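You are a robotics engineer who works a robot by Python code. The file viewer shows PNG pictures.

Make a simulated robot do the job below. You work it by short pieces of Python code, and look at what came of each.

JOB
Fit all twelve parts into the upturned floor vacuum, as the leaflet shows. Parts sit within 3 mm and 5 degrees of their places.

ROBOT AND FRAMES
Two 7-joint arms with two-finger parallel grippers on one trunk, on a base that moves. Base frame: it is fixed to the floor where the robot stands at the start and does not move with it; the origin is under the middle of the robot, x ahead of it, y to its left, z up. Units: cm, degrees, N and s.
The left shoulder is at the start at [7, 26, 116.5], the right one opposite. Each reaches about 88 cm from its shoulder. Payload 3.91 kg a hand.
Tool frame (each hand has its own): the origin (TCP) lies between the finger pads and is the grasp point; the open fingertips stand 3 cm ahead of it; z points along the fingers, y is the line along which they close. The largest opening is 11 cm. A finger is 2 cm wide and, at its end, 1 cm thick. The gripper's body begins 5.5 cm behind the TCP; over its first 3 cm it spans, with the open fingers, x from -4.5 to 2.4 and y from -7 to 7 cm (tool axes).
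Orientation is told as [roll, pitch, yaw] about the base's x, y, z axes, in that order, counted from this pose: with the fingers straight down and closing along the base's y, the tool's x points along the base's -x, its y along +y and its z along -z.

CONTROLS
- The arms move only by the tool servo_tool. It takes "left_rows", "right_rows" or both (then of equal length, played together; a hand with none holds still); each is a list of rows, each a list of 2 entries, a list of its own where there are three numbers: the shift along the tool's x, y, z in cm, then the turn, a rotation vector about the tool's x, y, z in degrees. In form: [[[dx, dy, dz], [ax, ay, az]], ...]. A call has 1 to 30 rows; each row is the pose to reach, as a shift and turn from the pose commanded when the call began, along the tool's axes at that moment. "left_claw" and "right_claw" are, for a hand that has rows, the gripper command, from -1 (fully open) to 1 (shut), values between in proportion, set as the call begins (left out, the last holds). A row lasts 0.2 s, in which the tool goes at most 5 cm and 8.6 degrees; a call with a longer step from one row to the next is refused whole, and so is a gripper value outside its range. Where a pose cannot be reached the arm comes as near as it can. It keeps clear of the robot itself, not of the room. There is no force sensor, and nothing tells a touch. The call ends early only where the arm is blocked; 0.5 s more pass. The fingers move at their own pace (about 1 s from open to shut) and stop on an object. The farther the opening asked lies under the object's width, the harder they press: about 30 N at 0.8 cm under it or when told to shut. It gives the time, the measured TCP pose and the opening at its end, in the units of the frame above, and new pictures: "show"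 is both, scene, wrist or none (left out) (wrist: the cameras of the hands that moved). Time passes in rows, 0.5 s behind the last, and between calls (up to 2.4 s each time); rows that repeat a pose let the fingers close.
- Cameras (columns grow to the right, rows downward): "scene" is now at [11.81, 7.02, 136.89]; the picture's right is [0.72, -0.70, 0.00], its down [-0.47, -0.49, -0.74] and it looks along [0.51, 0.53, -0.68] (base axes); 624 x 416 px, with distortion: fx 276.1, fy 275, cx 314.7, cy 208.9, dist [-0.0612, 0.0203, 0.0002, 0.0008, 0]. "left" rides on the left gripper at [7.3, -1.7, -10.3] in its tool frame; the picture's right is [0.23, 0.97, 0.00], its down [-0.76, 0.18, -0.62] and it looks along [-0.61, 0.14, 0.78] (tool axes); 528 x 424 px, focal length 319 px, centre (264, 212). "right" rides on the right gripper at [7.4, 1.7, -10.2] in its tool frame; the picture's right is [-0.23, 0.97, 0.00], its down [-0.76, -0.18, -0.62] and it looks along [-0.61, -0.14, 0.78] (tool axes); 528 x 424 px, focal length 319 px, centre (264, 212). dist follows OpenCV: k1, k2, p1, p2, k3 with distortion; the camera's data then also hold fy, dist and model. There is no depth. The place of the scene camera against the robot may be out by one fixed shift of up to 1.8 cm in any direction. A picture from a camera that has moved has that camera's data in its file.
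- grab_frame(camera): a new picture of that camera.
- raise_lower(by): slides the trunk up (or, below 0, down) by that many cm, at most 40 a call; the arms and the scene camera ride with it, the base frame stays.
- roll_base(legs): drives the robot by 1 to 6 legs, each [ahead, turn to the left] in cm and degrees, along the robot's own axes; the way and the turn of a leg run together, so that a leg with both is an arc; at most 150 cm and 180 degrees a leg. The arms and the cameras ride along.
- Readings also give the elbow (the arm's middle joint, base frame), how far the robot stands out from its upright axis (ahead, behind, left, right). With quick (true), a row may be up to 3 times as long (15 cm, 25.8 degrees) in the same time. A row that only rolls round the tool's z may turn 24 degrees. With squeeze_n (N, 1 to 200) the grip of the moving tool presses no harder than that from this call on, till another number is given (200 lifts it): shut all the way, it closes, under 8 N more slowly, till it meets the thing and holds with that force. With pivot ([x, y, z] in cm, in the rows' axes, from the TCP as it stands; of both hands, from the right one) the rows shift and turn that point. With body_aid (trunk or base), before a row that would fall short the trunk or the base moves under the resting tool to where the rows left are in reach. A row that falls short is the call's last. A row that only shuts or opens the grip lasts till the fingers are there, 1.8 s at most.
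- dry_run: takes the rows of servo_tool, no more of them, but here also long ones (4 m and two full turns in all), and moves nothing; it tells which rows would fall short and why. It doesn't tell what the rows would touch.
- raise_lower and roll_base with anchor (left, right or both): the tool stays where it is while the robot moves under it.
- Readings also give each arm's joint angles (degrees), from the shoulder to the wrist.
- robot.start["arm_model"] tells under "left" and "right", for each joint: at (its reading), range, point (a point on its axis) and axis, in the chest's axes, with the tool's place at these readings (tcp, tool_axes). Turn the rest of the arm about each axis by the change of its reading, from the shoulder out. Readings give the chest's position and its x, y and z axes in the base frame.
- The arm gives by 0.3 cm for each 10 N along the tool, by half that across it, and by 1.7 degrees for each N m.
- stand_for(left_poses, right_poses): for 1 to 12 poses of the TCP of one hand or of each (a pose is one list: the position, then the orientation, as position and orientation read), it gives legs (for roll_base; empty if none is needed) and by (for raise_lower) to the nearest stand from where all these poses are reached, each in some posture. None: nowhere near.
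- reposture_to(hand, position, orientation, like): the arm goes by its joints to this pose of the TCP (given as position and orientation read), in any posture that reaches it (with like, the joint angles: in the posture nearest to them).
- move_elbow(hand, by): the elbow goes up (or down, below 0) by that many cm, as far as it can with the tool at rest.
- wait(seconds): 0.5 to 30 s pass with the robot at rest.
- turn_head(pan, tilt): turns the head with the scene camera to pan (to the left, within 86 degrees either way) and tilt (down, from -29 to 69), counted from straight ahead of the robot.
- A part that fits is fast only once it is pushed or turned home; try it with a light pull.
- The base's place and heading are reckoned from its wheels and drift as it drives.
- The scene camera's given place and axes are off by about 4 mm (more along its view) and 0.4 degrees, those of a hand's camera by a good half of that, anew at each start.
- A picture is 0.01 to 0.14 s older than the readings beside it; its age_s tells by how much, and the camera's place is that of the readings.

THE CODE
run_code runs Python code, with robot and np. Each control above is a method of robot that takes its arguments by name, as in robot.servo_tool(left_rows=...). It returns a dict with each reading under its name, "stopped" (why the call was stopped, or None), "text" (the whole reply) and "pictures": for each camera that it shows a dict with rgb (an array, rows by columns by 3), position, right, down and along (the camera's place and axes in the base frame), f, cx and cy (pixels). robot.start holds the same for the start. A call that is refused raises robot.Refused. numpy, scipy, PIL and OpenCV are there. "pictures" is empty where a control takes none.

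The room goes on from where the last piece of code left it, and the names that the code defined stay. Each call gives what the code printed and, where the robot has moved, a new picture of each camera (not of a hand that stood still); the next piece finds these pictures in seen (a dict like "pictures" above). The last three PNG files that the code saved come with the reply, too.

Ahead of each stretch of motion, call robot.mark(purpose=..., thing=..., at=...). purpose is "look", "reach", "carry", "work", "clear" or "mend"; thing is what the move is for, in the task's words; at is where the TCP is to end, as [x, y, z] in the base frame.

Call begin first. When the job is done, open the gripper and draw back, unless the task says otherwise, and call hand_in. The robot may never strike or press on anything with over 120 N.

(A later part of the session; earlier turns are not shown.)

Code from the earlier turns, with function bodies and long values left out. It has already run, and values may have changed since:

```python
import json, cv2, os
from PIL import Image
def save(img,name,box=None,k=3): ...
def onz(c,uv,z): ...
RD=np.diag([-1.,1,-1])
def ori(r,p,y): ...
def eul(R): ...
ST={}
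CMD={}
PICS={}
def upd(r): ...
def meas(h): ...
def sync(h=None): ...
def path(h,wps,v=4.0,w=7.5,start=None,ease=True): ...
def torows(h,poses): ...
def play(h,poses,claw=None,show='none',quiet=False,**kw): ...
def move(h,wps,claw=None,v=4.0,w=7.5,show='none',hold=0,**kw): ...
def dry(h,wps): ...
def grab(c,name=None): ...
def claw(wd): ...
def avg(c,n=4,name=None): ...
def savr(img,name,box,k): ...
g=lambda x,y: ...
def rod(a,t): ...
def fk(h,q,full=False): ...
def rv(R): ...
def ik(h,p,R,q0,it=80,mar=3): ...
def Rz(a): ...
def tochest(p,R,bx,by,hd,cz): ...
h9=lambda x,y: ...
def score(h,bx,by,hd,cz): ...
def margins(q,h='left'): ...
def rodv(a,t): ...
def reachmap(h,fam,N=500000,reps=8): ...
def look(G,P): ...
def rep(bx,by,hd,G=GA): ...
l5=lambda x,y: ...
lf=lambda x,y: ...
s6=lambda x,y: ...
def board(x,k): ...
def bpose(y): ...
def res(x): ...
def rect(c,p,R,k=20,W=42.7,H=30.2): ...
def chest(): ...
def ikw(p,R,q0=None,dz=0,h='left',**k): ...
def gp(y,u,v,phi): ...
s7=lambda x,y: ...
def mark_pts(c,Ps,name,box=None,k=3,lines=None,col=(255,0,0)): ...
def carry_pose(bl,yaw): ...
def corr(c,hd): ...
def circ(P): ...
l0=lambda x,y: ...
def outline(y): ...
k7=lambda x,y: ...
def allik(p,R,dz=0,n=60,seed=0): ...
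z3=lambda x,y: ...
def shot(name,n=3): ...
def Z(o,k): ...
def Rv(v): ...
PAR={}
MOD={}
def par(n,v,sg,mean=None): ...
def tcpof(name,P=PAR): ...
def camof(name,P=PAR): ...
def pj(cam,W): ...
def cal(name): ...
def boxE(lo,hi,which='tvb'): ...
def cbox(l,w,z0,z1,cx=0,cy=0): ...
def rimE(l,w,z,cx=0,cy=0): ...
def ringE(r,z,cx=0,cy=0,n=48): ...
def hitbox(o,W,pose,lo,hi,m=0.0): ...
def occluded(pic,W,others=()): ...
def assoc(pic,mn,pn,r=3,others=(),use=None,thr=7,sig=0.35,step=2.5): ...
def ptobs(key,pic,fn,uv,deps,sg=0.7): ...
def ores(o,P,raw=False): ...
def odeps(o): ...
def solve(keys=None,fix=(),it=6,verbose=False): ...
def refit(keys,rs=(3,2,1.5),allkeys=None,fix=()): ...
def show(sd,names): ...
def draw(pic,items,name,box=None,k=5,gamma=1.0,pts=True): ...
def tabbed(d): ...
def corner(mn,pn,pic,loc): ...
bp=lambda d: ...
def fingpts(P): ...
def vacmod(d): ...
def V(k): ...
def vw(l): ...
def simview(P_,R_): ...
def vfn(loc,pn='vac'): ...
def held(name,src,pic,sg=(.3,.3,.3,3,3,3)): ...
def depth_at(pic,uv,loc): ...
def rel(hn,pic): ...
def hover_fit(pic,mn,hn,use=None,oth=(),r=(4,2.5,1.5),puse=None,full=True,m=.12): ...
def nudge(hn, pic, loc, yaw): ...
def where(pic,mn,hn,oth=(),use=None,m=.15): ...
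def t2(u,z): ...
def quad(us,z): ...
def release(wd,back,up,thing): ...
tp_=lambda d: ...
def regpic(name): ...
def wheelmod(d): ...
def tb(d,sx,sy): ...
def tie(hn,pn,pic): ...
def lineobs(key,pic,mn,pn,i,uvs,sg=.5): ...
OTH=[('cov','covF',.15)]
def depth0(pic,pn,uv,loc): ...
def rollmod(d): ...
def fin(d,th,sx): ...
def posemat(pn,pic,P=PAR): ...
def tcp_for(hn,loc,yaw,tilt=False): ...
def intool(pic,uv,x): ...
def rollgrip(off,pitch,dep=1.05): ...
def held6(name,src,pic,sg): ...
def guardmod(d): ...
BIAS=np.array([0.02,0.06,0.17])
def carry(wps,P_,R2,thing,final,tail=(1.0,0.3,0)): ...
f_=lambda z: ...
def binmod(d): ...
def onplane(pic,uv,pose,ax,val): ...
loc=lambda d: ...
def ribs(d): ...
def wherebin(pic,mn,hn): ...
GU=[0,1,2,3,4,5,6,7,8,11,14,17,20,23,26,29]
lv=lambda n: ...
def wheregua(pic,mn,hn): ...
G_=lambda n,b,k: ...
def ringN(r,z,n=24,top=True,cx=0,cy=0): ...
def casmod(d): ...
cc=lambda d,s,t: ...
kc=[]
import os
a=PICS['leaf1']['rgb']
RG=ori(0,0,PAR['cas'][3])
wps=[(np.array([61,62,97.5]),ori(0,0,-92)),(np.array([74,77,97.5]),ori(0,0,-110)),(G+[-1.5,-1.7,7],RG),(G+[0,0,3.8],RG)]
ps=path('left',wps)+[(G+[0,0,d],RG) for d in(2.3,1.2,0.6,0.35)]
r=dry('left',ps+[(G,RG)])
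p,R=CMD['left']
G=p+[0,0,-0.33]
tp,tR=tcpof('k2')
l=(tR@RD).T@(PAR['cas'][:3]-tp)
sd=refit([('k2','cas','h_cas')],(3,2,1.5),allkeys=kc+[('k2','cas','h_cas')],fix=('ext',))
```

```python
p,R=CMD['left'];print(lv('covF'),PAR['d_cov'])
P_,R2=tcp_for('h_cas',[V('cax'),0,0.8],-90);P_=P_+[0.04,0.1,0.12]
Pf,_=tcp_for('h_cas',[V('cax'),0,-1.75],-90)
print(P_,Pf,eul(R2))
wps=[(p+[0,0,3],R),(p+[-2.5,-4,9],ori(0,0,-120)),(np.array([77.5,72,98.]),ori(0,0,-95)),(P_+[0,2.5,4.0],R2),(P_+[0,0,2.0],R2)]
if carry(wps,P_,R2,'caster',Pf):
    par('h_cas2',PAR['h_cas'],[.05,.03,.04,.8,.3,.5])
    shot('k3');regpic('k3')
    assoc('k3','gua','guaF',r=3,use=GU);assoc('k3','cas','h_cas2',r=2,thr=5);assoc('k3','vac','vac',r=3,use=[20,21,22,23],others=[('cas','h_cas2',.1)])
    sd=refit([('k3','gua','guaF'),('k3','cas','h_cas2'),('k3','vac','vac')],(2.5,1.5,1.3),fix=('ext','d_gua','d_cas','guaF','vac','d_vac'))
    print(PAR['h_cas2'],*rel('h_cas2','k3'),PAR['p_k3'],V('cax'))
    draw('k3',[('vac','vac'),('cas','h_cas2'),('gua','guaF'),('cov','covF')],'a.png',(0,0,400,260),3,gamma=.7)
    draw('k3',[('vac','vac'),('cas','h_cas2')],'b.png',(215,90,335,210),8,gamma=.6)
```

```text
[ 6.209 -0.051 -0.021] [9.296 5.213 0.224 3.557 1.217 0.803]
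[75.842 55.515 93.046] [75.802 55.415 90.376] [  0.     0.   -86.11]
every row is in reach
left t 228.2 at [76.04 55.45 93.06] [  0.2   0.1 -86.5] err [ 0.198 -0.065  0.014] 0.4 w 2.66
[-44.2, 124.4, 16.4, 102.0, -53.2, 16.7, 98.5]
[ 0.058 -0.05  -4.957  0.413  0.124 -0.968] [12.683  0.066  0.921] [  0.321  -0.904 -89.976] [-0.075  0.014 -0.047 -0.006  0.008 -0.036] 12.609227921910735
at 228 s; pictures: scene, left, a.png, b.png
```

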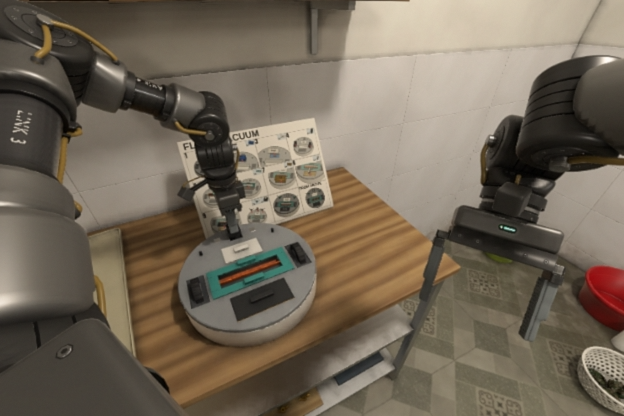

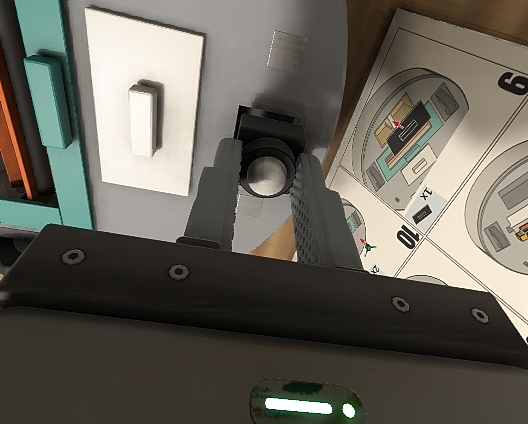

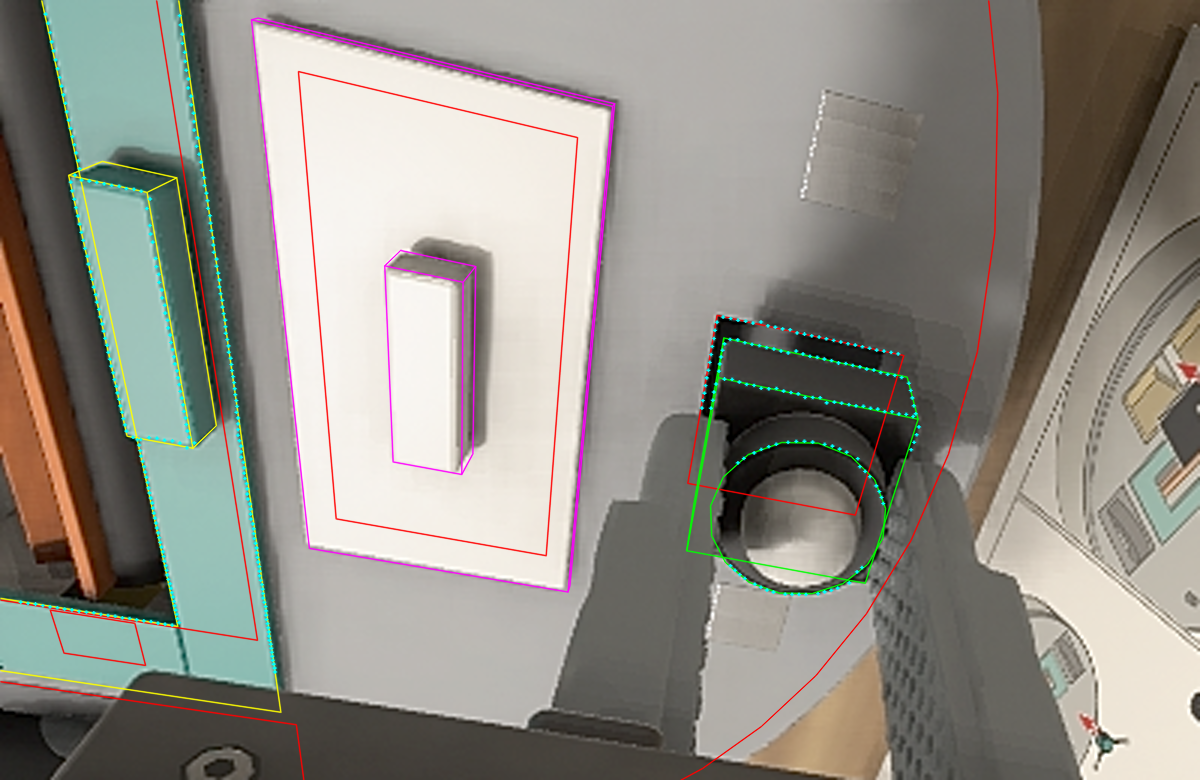

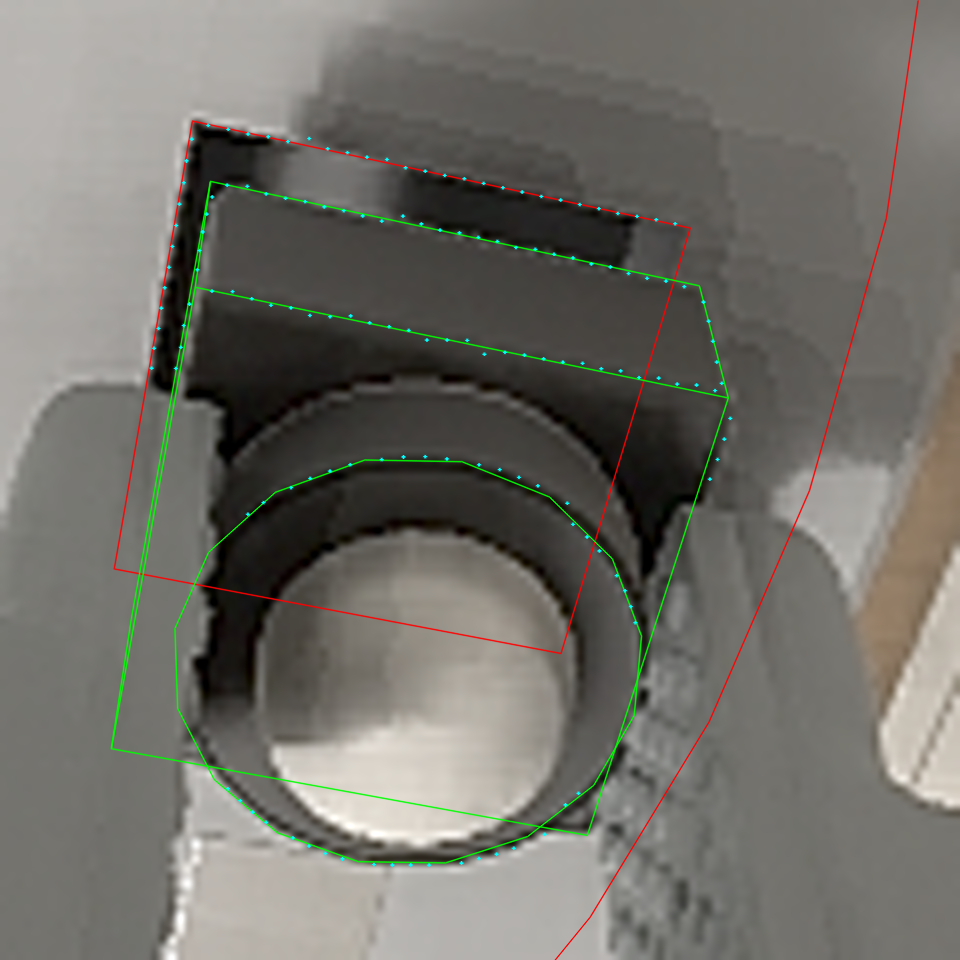

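```python
par('h_cas3',(PAR['h_cas']+PAR['h_cas2'])/2,[.05,.03,.04,.8,.3,.5]);print(*rel('h_cas3','k3'))
P1,R1=nudge('h_cas3','k3',[V('cax'),0,0.45],-90)
print(P1-CMD['left'][0])
play('left',[(P1,R1),(P1-[0,0,.45],R1),(P1-[0,0,0.95],R1)])
wheregua('k4','cas','h_cas3')
draw('k4',[('vac','vac'),('cas','h_cas3')],'b.png',(215,90,335,210),8,gamma=.6,pts=False)
```

```text
[12.7    0.053  0.895] [  0.19   -0.429 -90.165]
[-0.087 -0.059 -0.445]
left t 229.2 at [75.72 55.21 91.53] [  0.3   0.1 -86. ] err [-0.035 -0.246 -0.121] 0.3 w 2.66
rel [12.58  -0.028 -0.496] [  0.21   -0.432 -89.645] tcp-cmd [ 0.018 -0.089 -0.046] pic [0.014 0.    0.061]
at 229 s; pictures: scene, left, b.png
```

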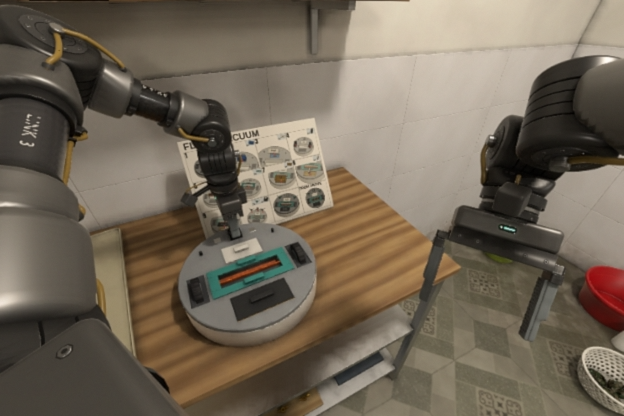

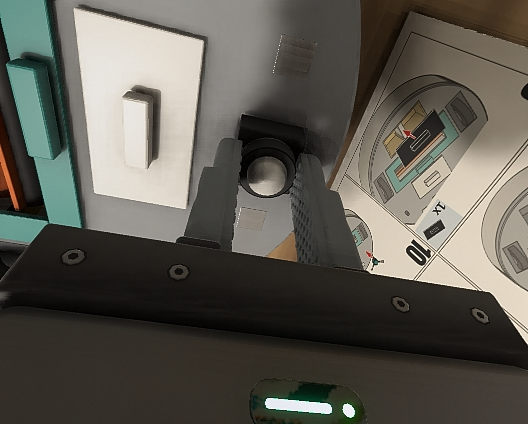

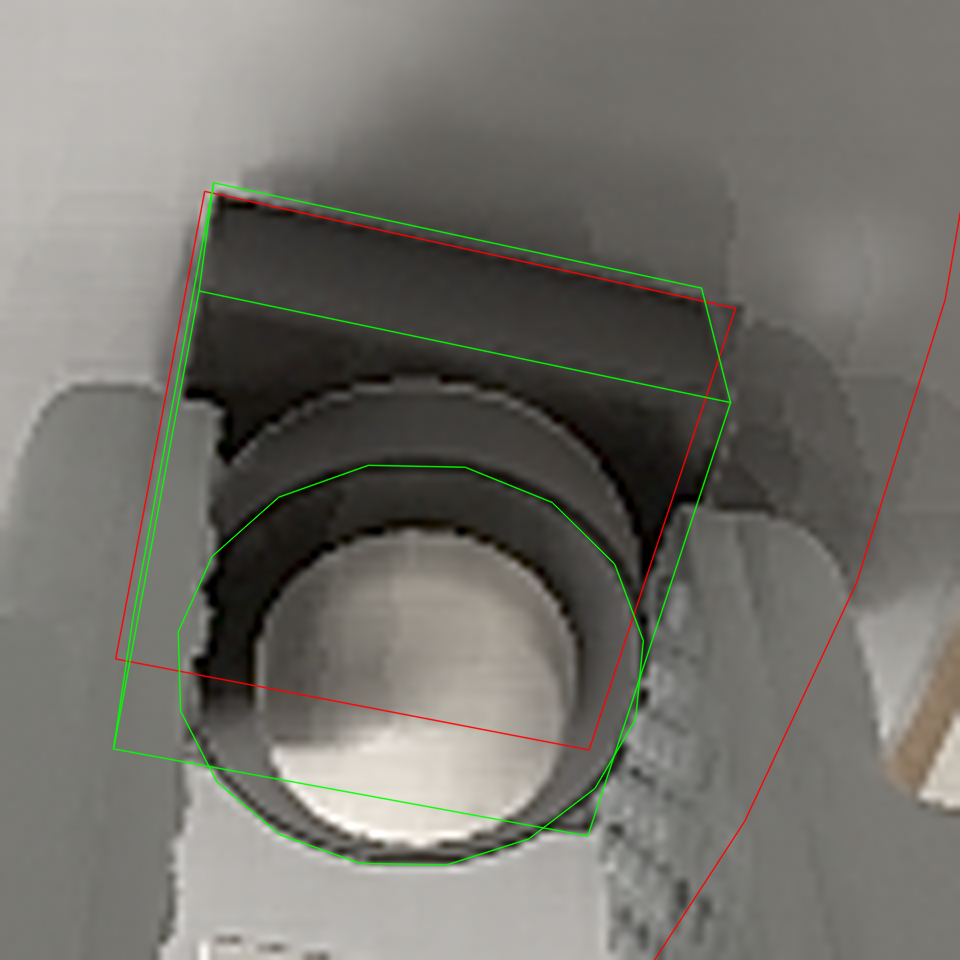

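```python
P1,R1=nudge('h_cas3','k4',[V('cax'),0,-0.5],-90)
play('left',[(P1-[0,0,d],R1) for d in (0.5,1.1,1.5,1.8)])
wheregua('k5','cas','h_cas3')
draw('k5',[('vac','vac'),('cas','h_cas3')],'b.png',(215,90,335,210),8,gamma=.6,pts=False)
```

```text
left t 230.2 at [75.85 55.41 90.22] [  0.4   0.  -86.3] err [ 0.067 -0.076  0.373] 0.4 w 2.66
rel [12.589 -0.015 -1.793] [  0.316  -0.566 -90.081] tcp-cmd [-0.011 -0.095  0.461] pic [-0.001  0.034  0.065]
at 230 s; pictures: scene, left, b.png
```

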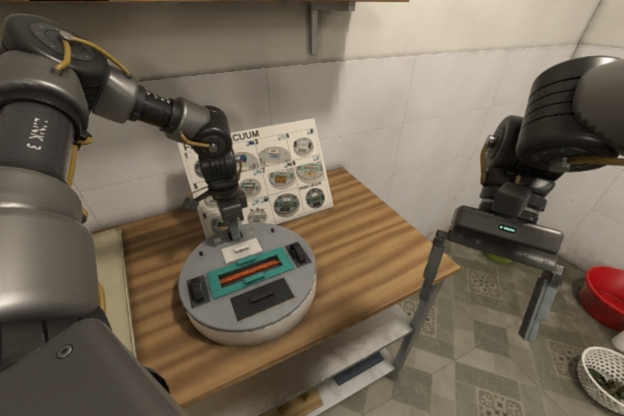

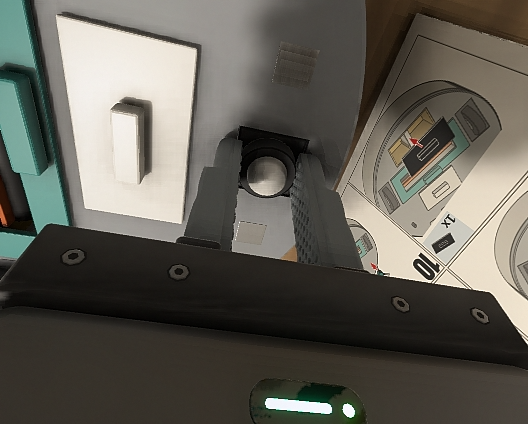

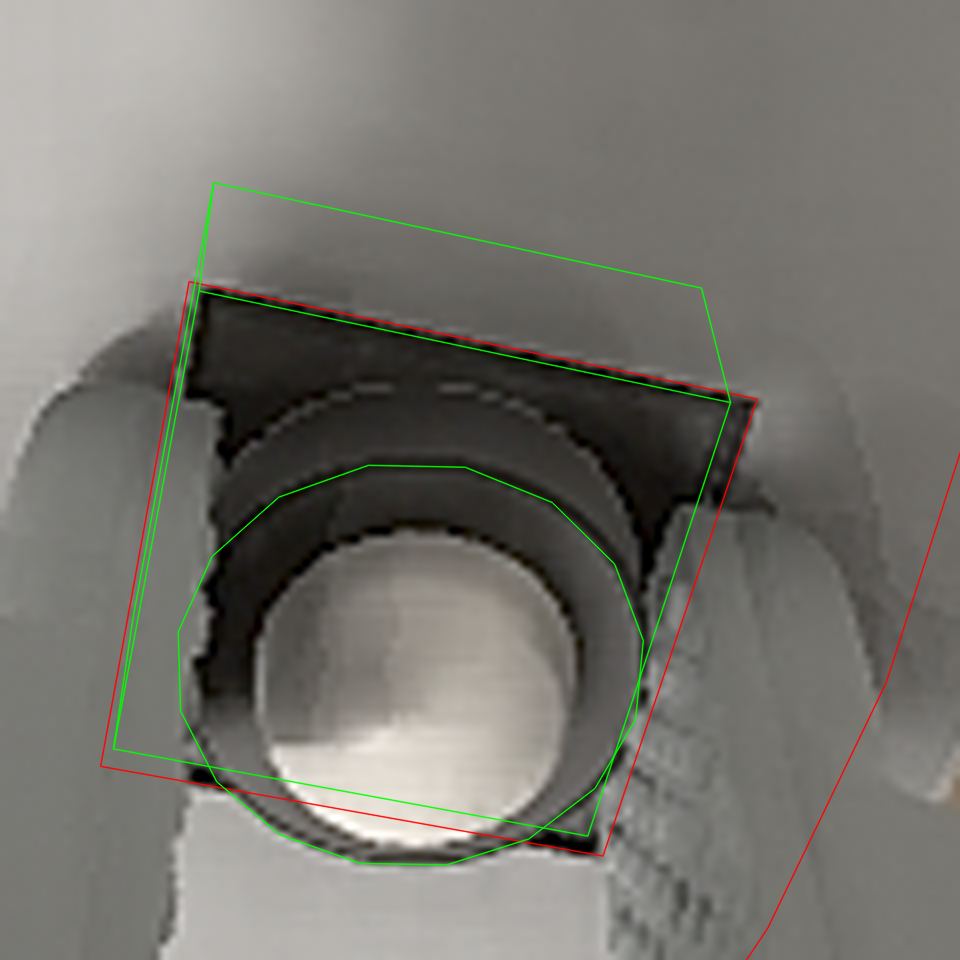

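```python
release(4.4,0.55,6.0,'caster')
shot('k6');regpic('k6')
assoc('k6','gua','guaF',r=3,use=GU);refit([('k6','gua','guaF')],(3,2,1.3),fix=('ext','d_gua','guaF'))
par('casF',[*vw([V('cax'),0,-1.75]),PAR['vac'][3]-90],[.2,.2,.2,1])
draw('k6',[('vac','vac'),('cas','casF')],'a.png',(160,40,380,240),5,gamma=.6,pts=False)
BP={'A':np.array([79.5,108.5,81.5]),'B':np.array([68.5,110,81.5])}
ims=[];BL={}
for b,W in BP.items():
  for n,c in PICS.items():
    if 'T0' not in c: continue
    cam=camof(n);uv=pj(cam,W[None])[0];d=(W-cam[0])@cam[1][:,2]
    if d>0 and not occluded(n,W[None])[0]:
        print(b,n,uv.round(),round(d),(cam[0]-W).round());h=int(round(319*5.2/d));u,v=int(uv[0]),int(uv[1]);bx=(max(0,min(u-h,528-2*h)),max(0,v-h));bx=(*bx,bx[0]+2*h,bx[1]+2*h);BL[b,n]=bx
        im=cv2.resize(G_(n,bx,6),(500,500),interpolation=cv2.INTER_AREA);cv2.putText(im,b+n,(5,25),0,.8,(255,0,0),2);ims.append(im)
while len(ims)%3: ims.append(ims[0]*0)
Image.fromarray(np.vstack([np.hstack(ims[i:i+3]) for i in range(0,len(ims),3)])).save('b.png')
```

```text
opened to 4.32
left t 232.2 at [75.58 55.49 96.28] [  0.    0.  -86.4] err [-0.203  0.004 -0.117] 0.1 w 4.35
A r1 [310. 189.] 32 [15. 11. 26.]
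A g1 [493. 176.] 30 [-26.   7.  25.]
B x1 [182. 132.] 24 [10. -7. 23.]
B x2 [114. 136.] 19 [  6. -10.  17.]
B g1 [405. 119.] 26 [-15.   5.  25.]
B f2 [519.  22.] 13 [-3. 10. 14.]
B f3 [520.  22.] 13 [-3. 10. 14.]
at 232 s; pictures: scene, left, a.png, b.png
```

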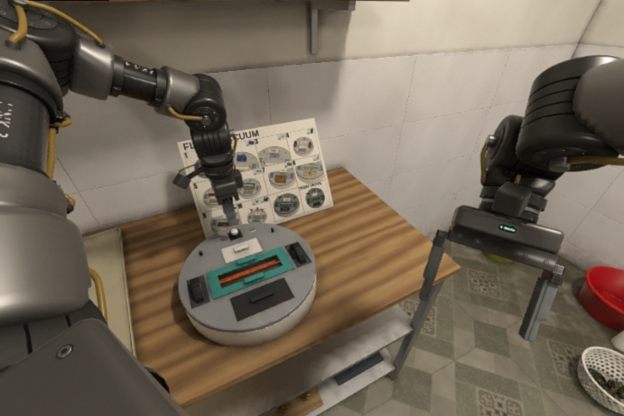

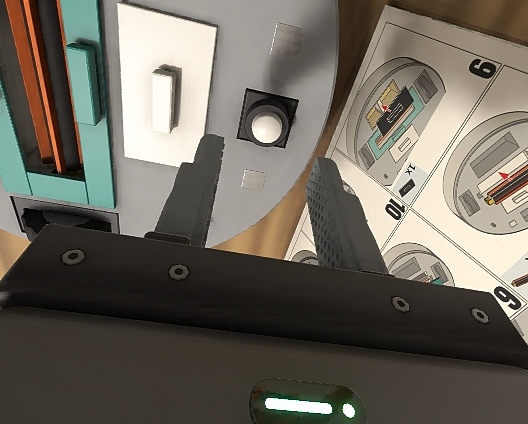

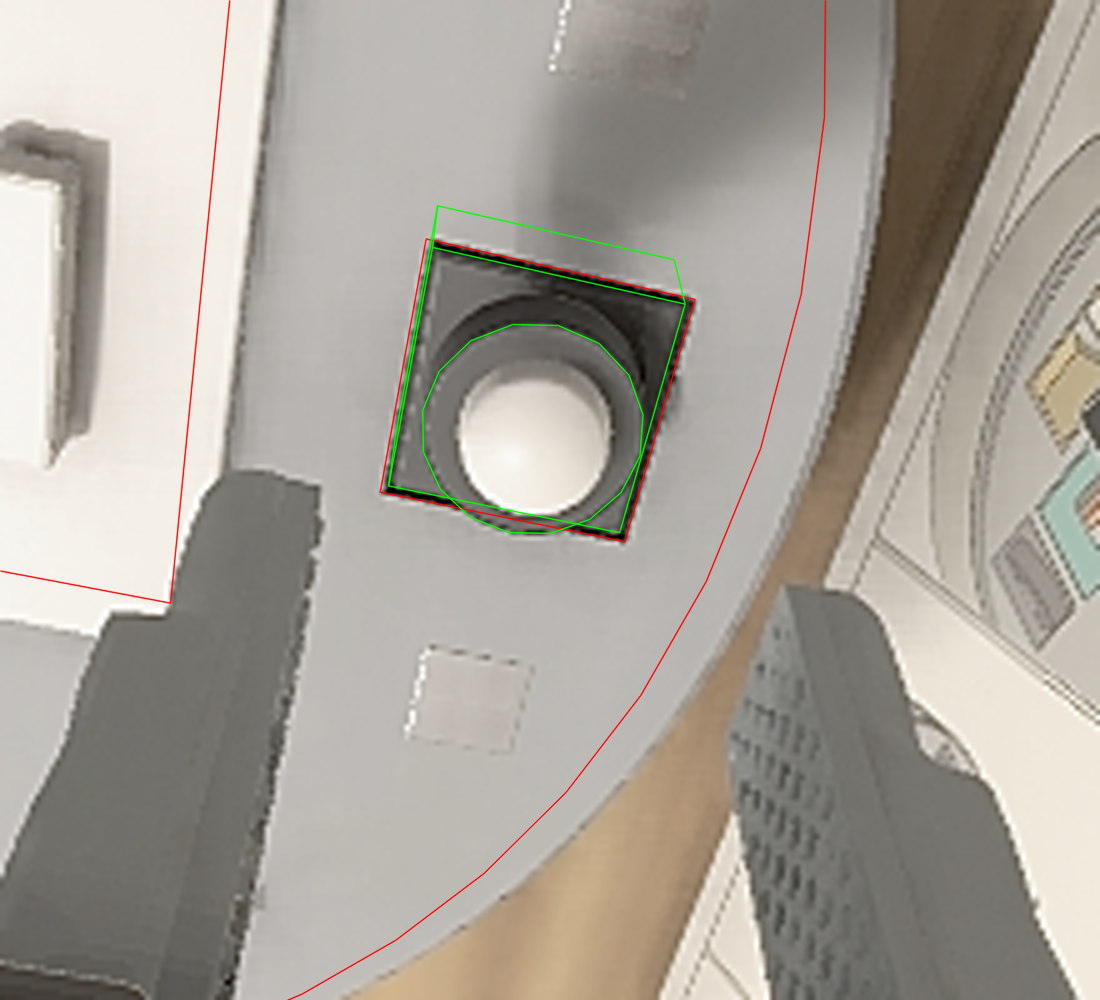

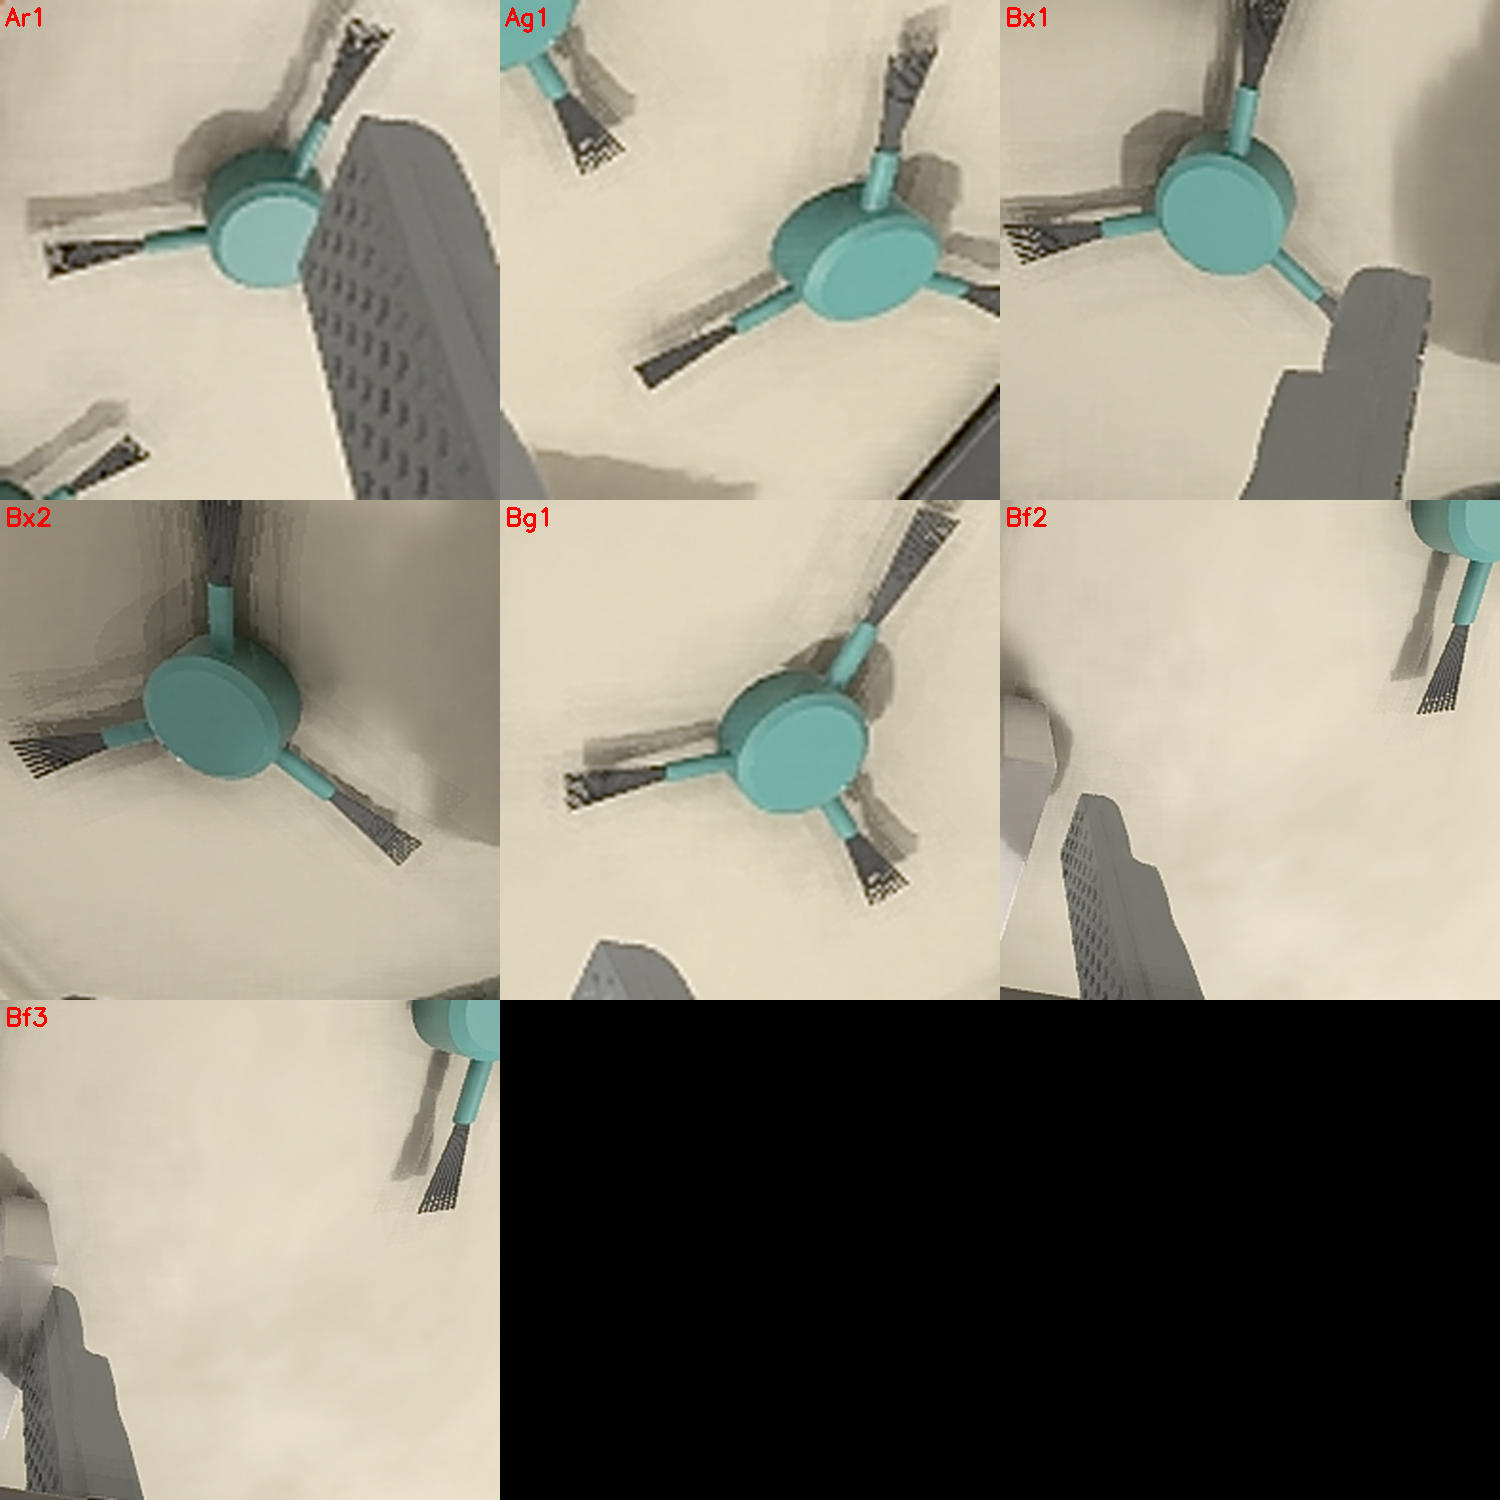

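```python
OTH.append(('cas','casF',.1))
def tile(b,n,x,y):
    bx=BL[b,n];s=(bx[2]-bx[0])/500;return np.array([bx[0]+(x+.5)*s-.5,bx[1]+(y+.5)*s-.5])
PT={('A','r1'):dict(e=[(323,124),(145,243)],t=[(372,27),(48,260)],c=[(268,240)]),
('A','g1'):dict(e=[(387,153),(237,326),(468,290)],t=[(415,50),(143,378)],c=[(373,266)]),
('B','x1'):dict(e=[(248,89),(103,229),(320,298)],t=[(12,245)],c=[(222,214)]),
('B','x2'):dict(e=[(221,86),(104,241),(332,293)],t=[(22,260),(411,354)],c=[(211,217)],r=[(223,152),(280,255)]),
('B','g1'):dict(e=[(370,126),(167,272),(352,335)],t=[(442,14),(67,292),(390,394)],c=[(303,254)],r=[(340,183),(230,262)]),
('B','f2'):dict(e=[(462,124)],t=[(436,211)])}
PT['A','r1']['r']=[(298,173)];PT['A','g1']['r']=[(374,206)]
def brumod(d):
    r,H=d[:2]
    E=ringN(r,H-.1,20)+ringN(r,0,20,top=False)
    return E,[cbox(r*1.85,r*.7,0,H-.1),cbox(r*.7,r*1.85,0,H-.1),cbox(r*1.4,r*1.4,0,H-.1)]
MOD['bru']=brumod;par('d_bru',[1.35,1.5,2.6,1.1,4.6,1.5,0.9],[.2,.5,.5,.6,.6,.8,.6])
def bloc(d,kind,i):
    a=np.radians(120*i);rr,zz={'c':(0,d[1]),'e':(d[2],d[3]),'t':(d[4],d[5]),'r':(d[0],d[6])}[kind];return [rr*np.cos(a),rr*np.sin(a),zz]
for b in 'AB':
    n0={'A':'g1','B':'g1'}[b];c=onz(cal(n0),tile(b,n0,*PT[b,n0]['c'][0]),81.8);e=[onz(cal(n0),tile(b,n0,*q),81.4) for q in PT[b,n0]['e']];c=np.mean(e,0)
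    an=[np.degrees(np.arctan2(*(q-c)[1::-1])) for q in e];print(b,c,an)
    par('br'+b,[c[0],c[1],80.3,an[0]],[1,1,.05,20])
def bpts(key,n,pn,items):
    # items: (kind, uv); the arm index is the nearest in the picture
    idx=[]
    for kind,uv in items:
        p,R=posemat(pn,n);idx.append(int(np.argmin([np.linalg.norm(pj(camof(n),(p+R@bloc(PAR['d_bru'],kind,i))[None])[0]-uv) for i in range(3)])))
    ptobs(key,n,corner('bru',pn,n,lambda d,it=items,idx=idx:[bloc(d,k,i) for (k,_),i in zip(it,idx)]),[uv for _,uv in items],[pn,'d_bru'],.5)
kb=[]
for (b,n),D in PT.items():
    bpts('bp'+b+n,n,'br'+b,[(k,tile(b,n,*q)) for k in D for q in D[k]]);kb.append('bp'+b+n)
sd=solve(kb,fix=('ext',),it=12);print(PAR['brA'],PAR['brB'],PAR['d_bru'],sd['d_bru'])
for (b,n) in list(PT)[:5]:
    assoc(n,'bru','br'+b,r=1.5,thr=5);kb.append((n,'bru','br'+b))
sd=refit([k for k in kb if isinstance(k,tuple)],(1.5,1.2),allkeys=kb,fix=('ext',));print(PAR['brA'],PAR['brB'],PAR['d_bru'],sd['d_bru'],sd['brA'])
MOD['arms']=lambda d:([[bloc(PAR['d_bru'],a,i),bloc(PAR['d_bru'],b,i),(0,0,1),(0,0,1)] for i in range(3) for a,b in('re','et')],[]);par('d_arms',[0],[1])
ims=[]
for (b,n) in PT:
    draw(n,[('bru','br'+b),('arms','br'+b)],'t.png',BL[b,n],6,gamma=.6);ims.append(cv2.resize(np.array(Image.open('t.png')),(500,500),interpolation=cv2.INTER_AREA))
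Image.fromarray(np.vstack([np.hstack(ims[i:i+3]) for i in range(0,len(ims),3)])).save('b.png');os.remove('t.png')
```

```text
A [ 80.05  108.526  81.4  ] [np.float64(126.15765710391703), np.float64(-117.46240667967987), np.float64(4.953782904776791)]
B [ 69.301 110.362  81.4  ] [np.float64(95.08051737495096), np.float64(-146.9505950303294), np.float64(-25.587239303699914)]
[ 80.132 108.444  80.288 124.349] [ 69.373 110.318  80.309  93.997] [1.332 1.384 2.603 1.024 4.679 0.964 1.011] [0.016 0.068 0.011 0.064 0.016 0.064 0.068]
[ 80.144 108.447  80.292 124.271] [ 69.367 110.326  80.325  94.014] [1.302 1.479 2.605 0.988 4.681 0.931 0.955] [0.004 0.016 0.011 0.022 0.014 0.024 0.03 ] [0.049 0.041 0.04  0.276]
at 232 s; pictures: b.png
```

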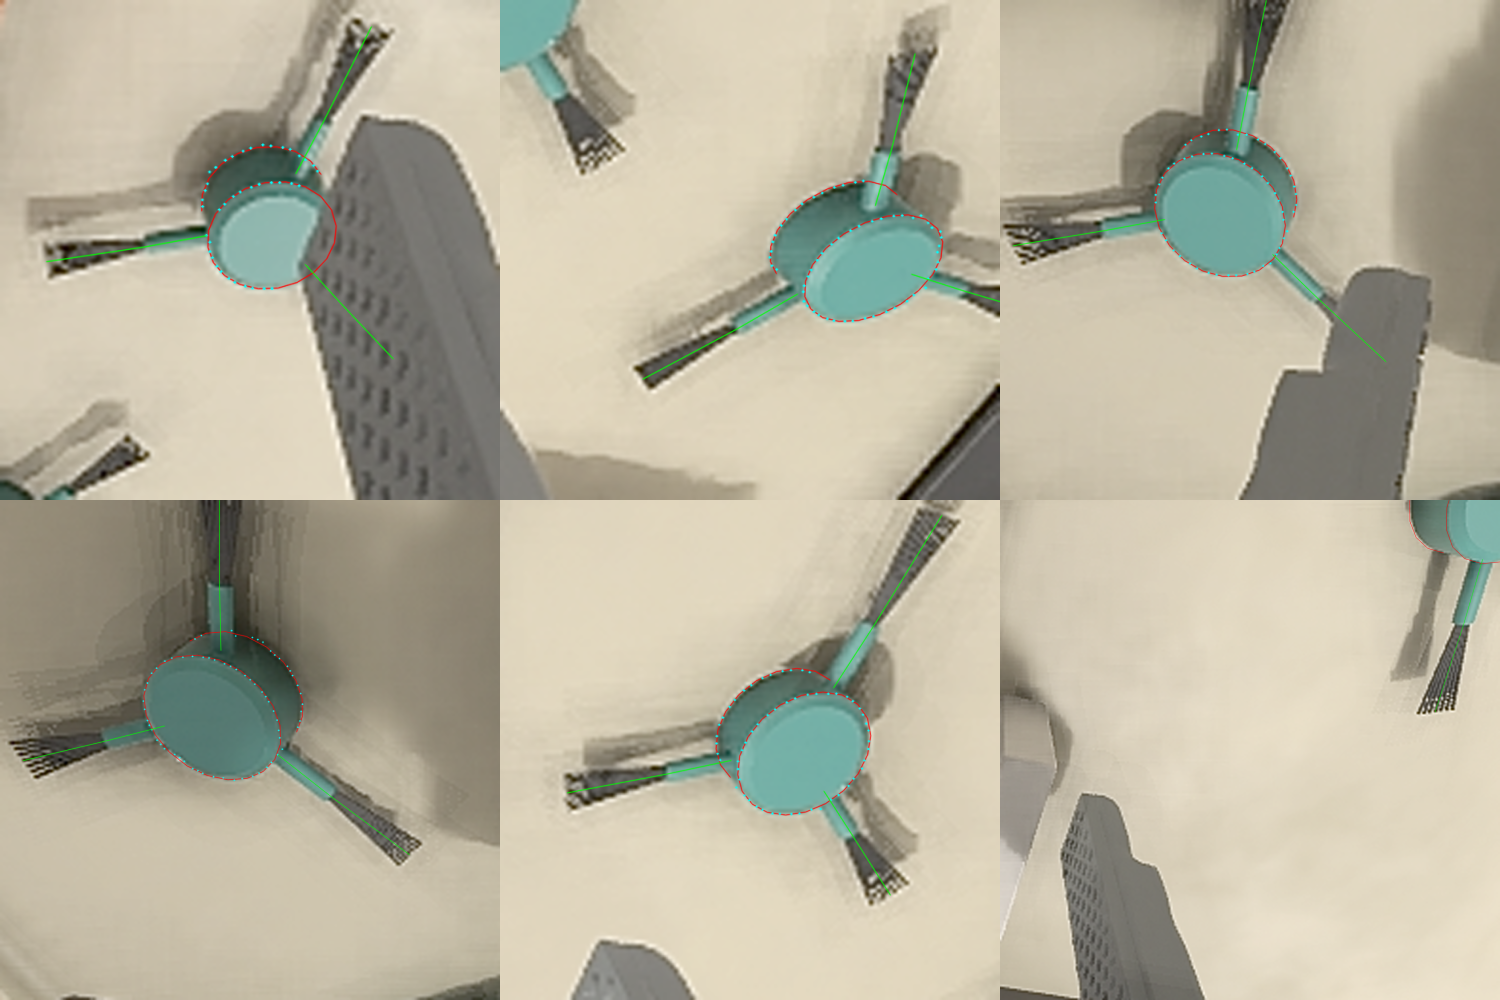

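```python
def brush_reach(pn,yaw,wps,pic):
    RG=ori(0,0,yaw);G=PAR[pn][:3]+Rz(yaw)@np.array([0.57,0,3.28])+[0,0,.08]
    wp=wps(G,RG)+[(G+[0,0,3.8],RG)]
    ps=path('left',wp)+[(G+[0,0,d],RG) for d in(2.3,1.3,0.75,0.5)]
    r=dry('left',(ps+[(G,RG)])[-30:])
    if 'every row' not in r['text']: return
    robot.mark(purpose='reach',thing='side brush',at=G.round(1).tolist())
    play('left',ps,claw=claw(4.4))
    shot(pic);regpic(pic);print(ST['left_joint angles'])
    assoc(pic,'bru',pn,r=3,thr=5);kb.append((pic,'bru',pn))
    sd=refit([(pic,'bru',pn)],(2.5,1.5,1.2),allkeys=kb,fix=('ext',));print(PAR[pn],PAR['d_bru'],PAR['p_'+pic])
    tp,tR=tcpof(pic);print('in hand',(tR@RD).T@(PAR[pn][:3]-tp),eul(tR))
    draw(pic,[('bru',pn),('arms',pn)],'a.png',(160,50,400,250),5,gamma=.7)
yA=PAR['brA'][3]-240
brush_reach('brA',yA,lambda G,RG:[(np.array([76.3,66,97.5]),ori(0,0,-92)),(np.array([78,88,95.]),ori(0,0,-106)),(G+[-.2,-2.5,6.5],RG)],'s1')
```

```text
every row is in reach
left t 236.4 at [ 79.87 107.86  84.  ] [   0.     0.1 -116. ] err [-0.027 -0.074 -0.152] 0.3 w 4.35
[38.7, 109.3, -109.5, 68.5, -24.6, 34.7, 11.6]
[ 80.126 108.455  80.31  124.28 ] [1.302 1.495 2.605 0.999 4.681 0.943 0.966] [ 0.018 -0.003 -0.05  -0.02  -0.001 -0.   ]
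in hand [-0.525 -0.044 -3.691] [   0.064    0.09  -115.961]
at 236 s; pictures: scene, left, a.png
```

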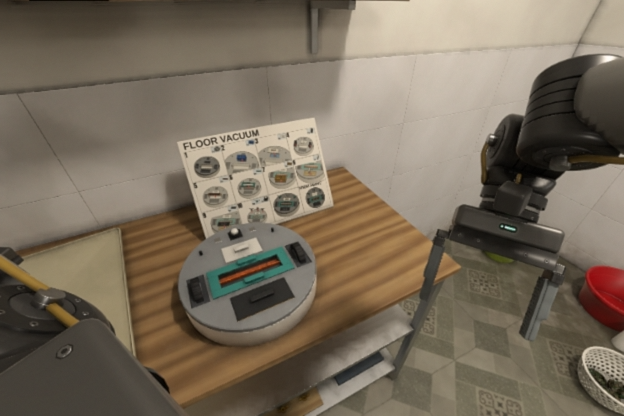

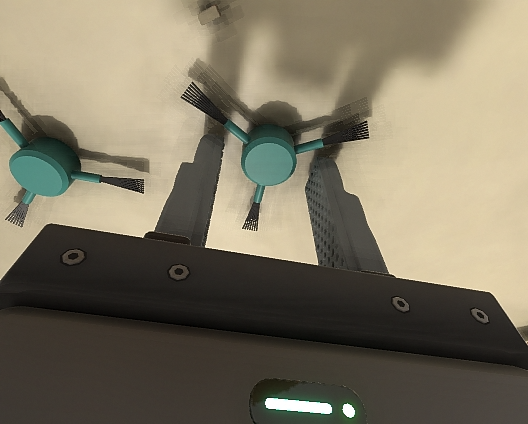

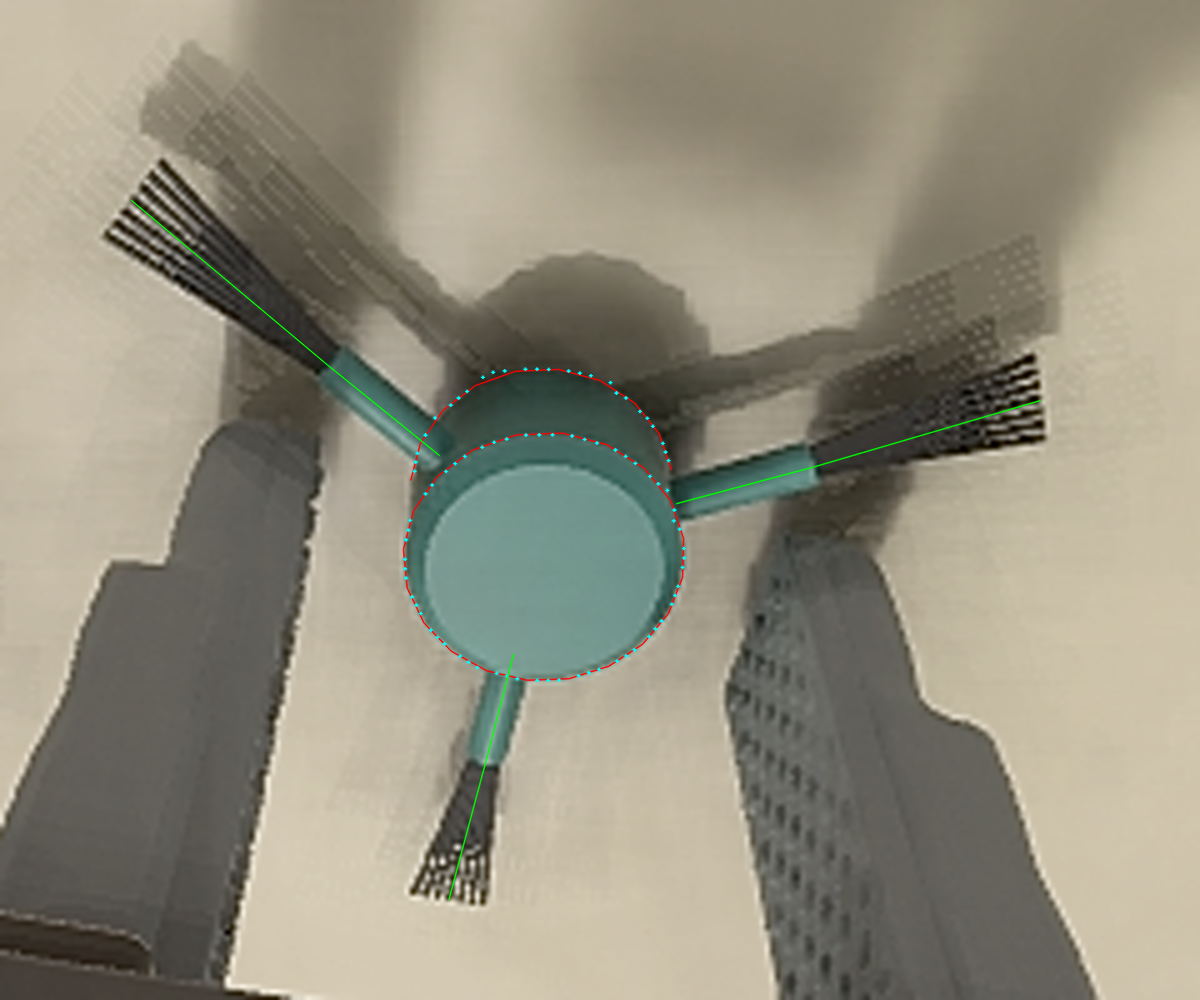

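```python
cam=camof('s1');tp,tR=tcpof('s1');H=tR@RD;z=Z((160,50),5);w=PICS['s1']['w']
def fing(uv,side):
    c=cal('s1');d=np.array(c['along'])+np.array(c['right'])*(uv[0]-c['cx'])/c['f']+np.array(c['down'])*(uv[1]-c['cy'])/c['f']
    o=H.T@(np.array(c['position'])-tp);d=H.T@d;t=(side*w/2-o[1])/d[1];t2=(-3-o[2])/d[2];return (o+t*d).round(2),(o+t2*d).round(2)
for q in[(787,538),(770,580),(750,630),(725,700),(745,850),(779,998),(830,700),(945,998)]: print(q,*fing(z(*q),1))
for q in[(320,435),(320,500),(290,680)]: print(q,*fing(z(*q),-1))
save(G_('s1',(290,140,380,250),1),'a.png',None,9)
```

```text
(787, 538) [-1.13  2.17 -2.58] [-0.93  2.3  -3.  ]
(770, 580) [-0.65  2.17 -2.63] [-0.45  2.29 -3.  ]
(750, 630) [-0.04  2.17 -2.67] [ 0.15  2.28 -3.  ]
(725, 700) [ 0.79  2.17 -2.63] [ 1.02  2.29 -3.  ]
(745, 850) [ 0.95  2.17 -0.43] [ 2.92  3.12 -3.  ]
(779, 998) [0.81 2.17 1.6 ] [ 5.07  4.24 -3.  ]
(830, 700) [-1.1   2.17  0.07] [ 0.78  3.36 -3.  ]
(945, 998) [-1.46  2.17  3.81] [ 4.62  6.22 -3.  ]
(320, 435) [-3.1  -2.17  1.35] [-0.99 -2.28 -3.  ]
(320, 500) [-0.41 -2.17 -2.86] [-0.33 -2.18 -3.  ]
(290, 680) [ 1.71 -2.17 -2.91] [ 1.77 -2.18 -3.  ]
at 236 s; pictures: a.png
```

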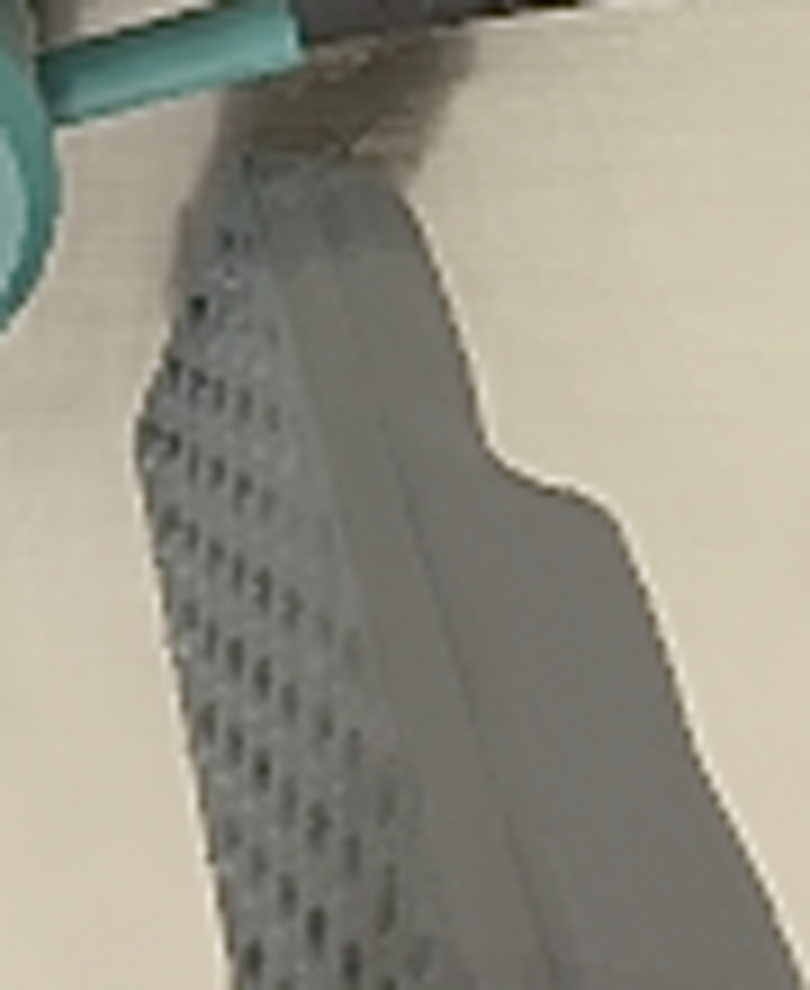

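```python
def brush_grip(pn,hn,pic0,pic):
    p,R=CMD['left'];tp,tR=tcpof(pic0);H=tR@RD;l=H.T@(PAR[pn][:3]-tp)
    G=p+H@(l-np.array([-0.58,-0.015,-3.3]))
    play('left',[(G,R),(G,R),(G,R)],claw=1.0,squeeze_n=30)
    shot(pic);regpic(pic)
    tp,tR=tcpof(pic);l=(tR@RD).T@(PAR[pn][:3]-tp);print(l)
    y=(PAR[pn][3]-eul(tR)[2]+60)%120-60
    par(hn,[l[0],-0.01,l[2],y,0,0],[.3,.15,.15,2.0,.7,1.0])
    assoc(pic,'bru',hn,r=3,thr=5);tie(hn,pn,pic)
    sd=refit([(pic,'bru',hn)],(3,2,1.5),allkeys=kb+[(pic,'bru',hn)],fix=('ext',));print(PAR[hn],sd[hn])
    draw(pic,[('bru',hn),('arms',hn)],'a.png',(160,50,400,250),5,gamma=.7)
brush_grip('brA','h_brA','s1','s2')
```

```text
left t 237.6 at [ 79.84 107.94  83.74] [  -0.1    0.1 -116. ] err [-0.007  0.043 -0.021] 0.3 w 2.48
[-0.616  0.033 -3.429]
[-0.559 -0.004 -3.388  0.39  -0.093 -0.018] [0.024 0.014 0.044 1.608 0.484 0.42 ]
at 238 s; pictures: scene, left, a.png
```

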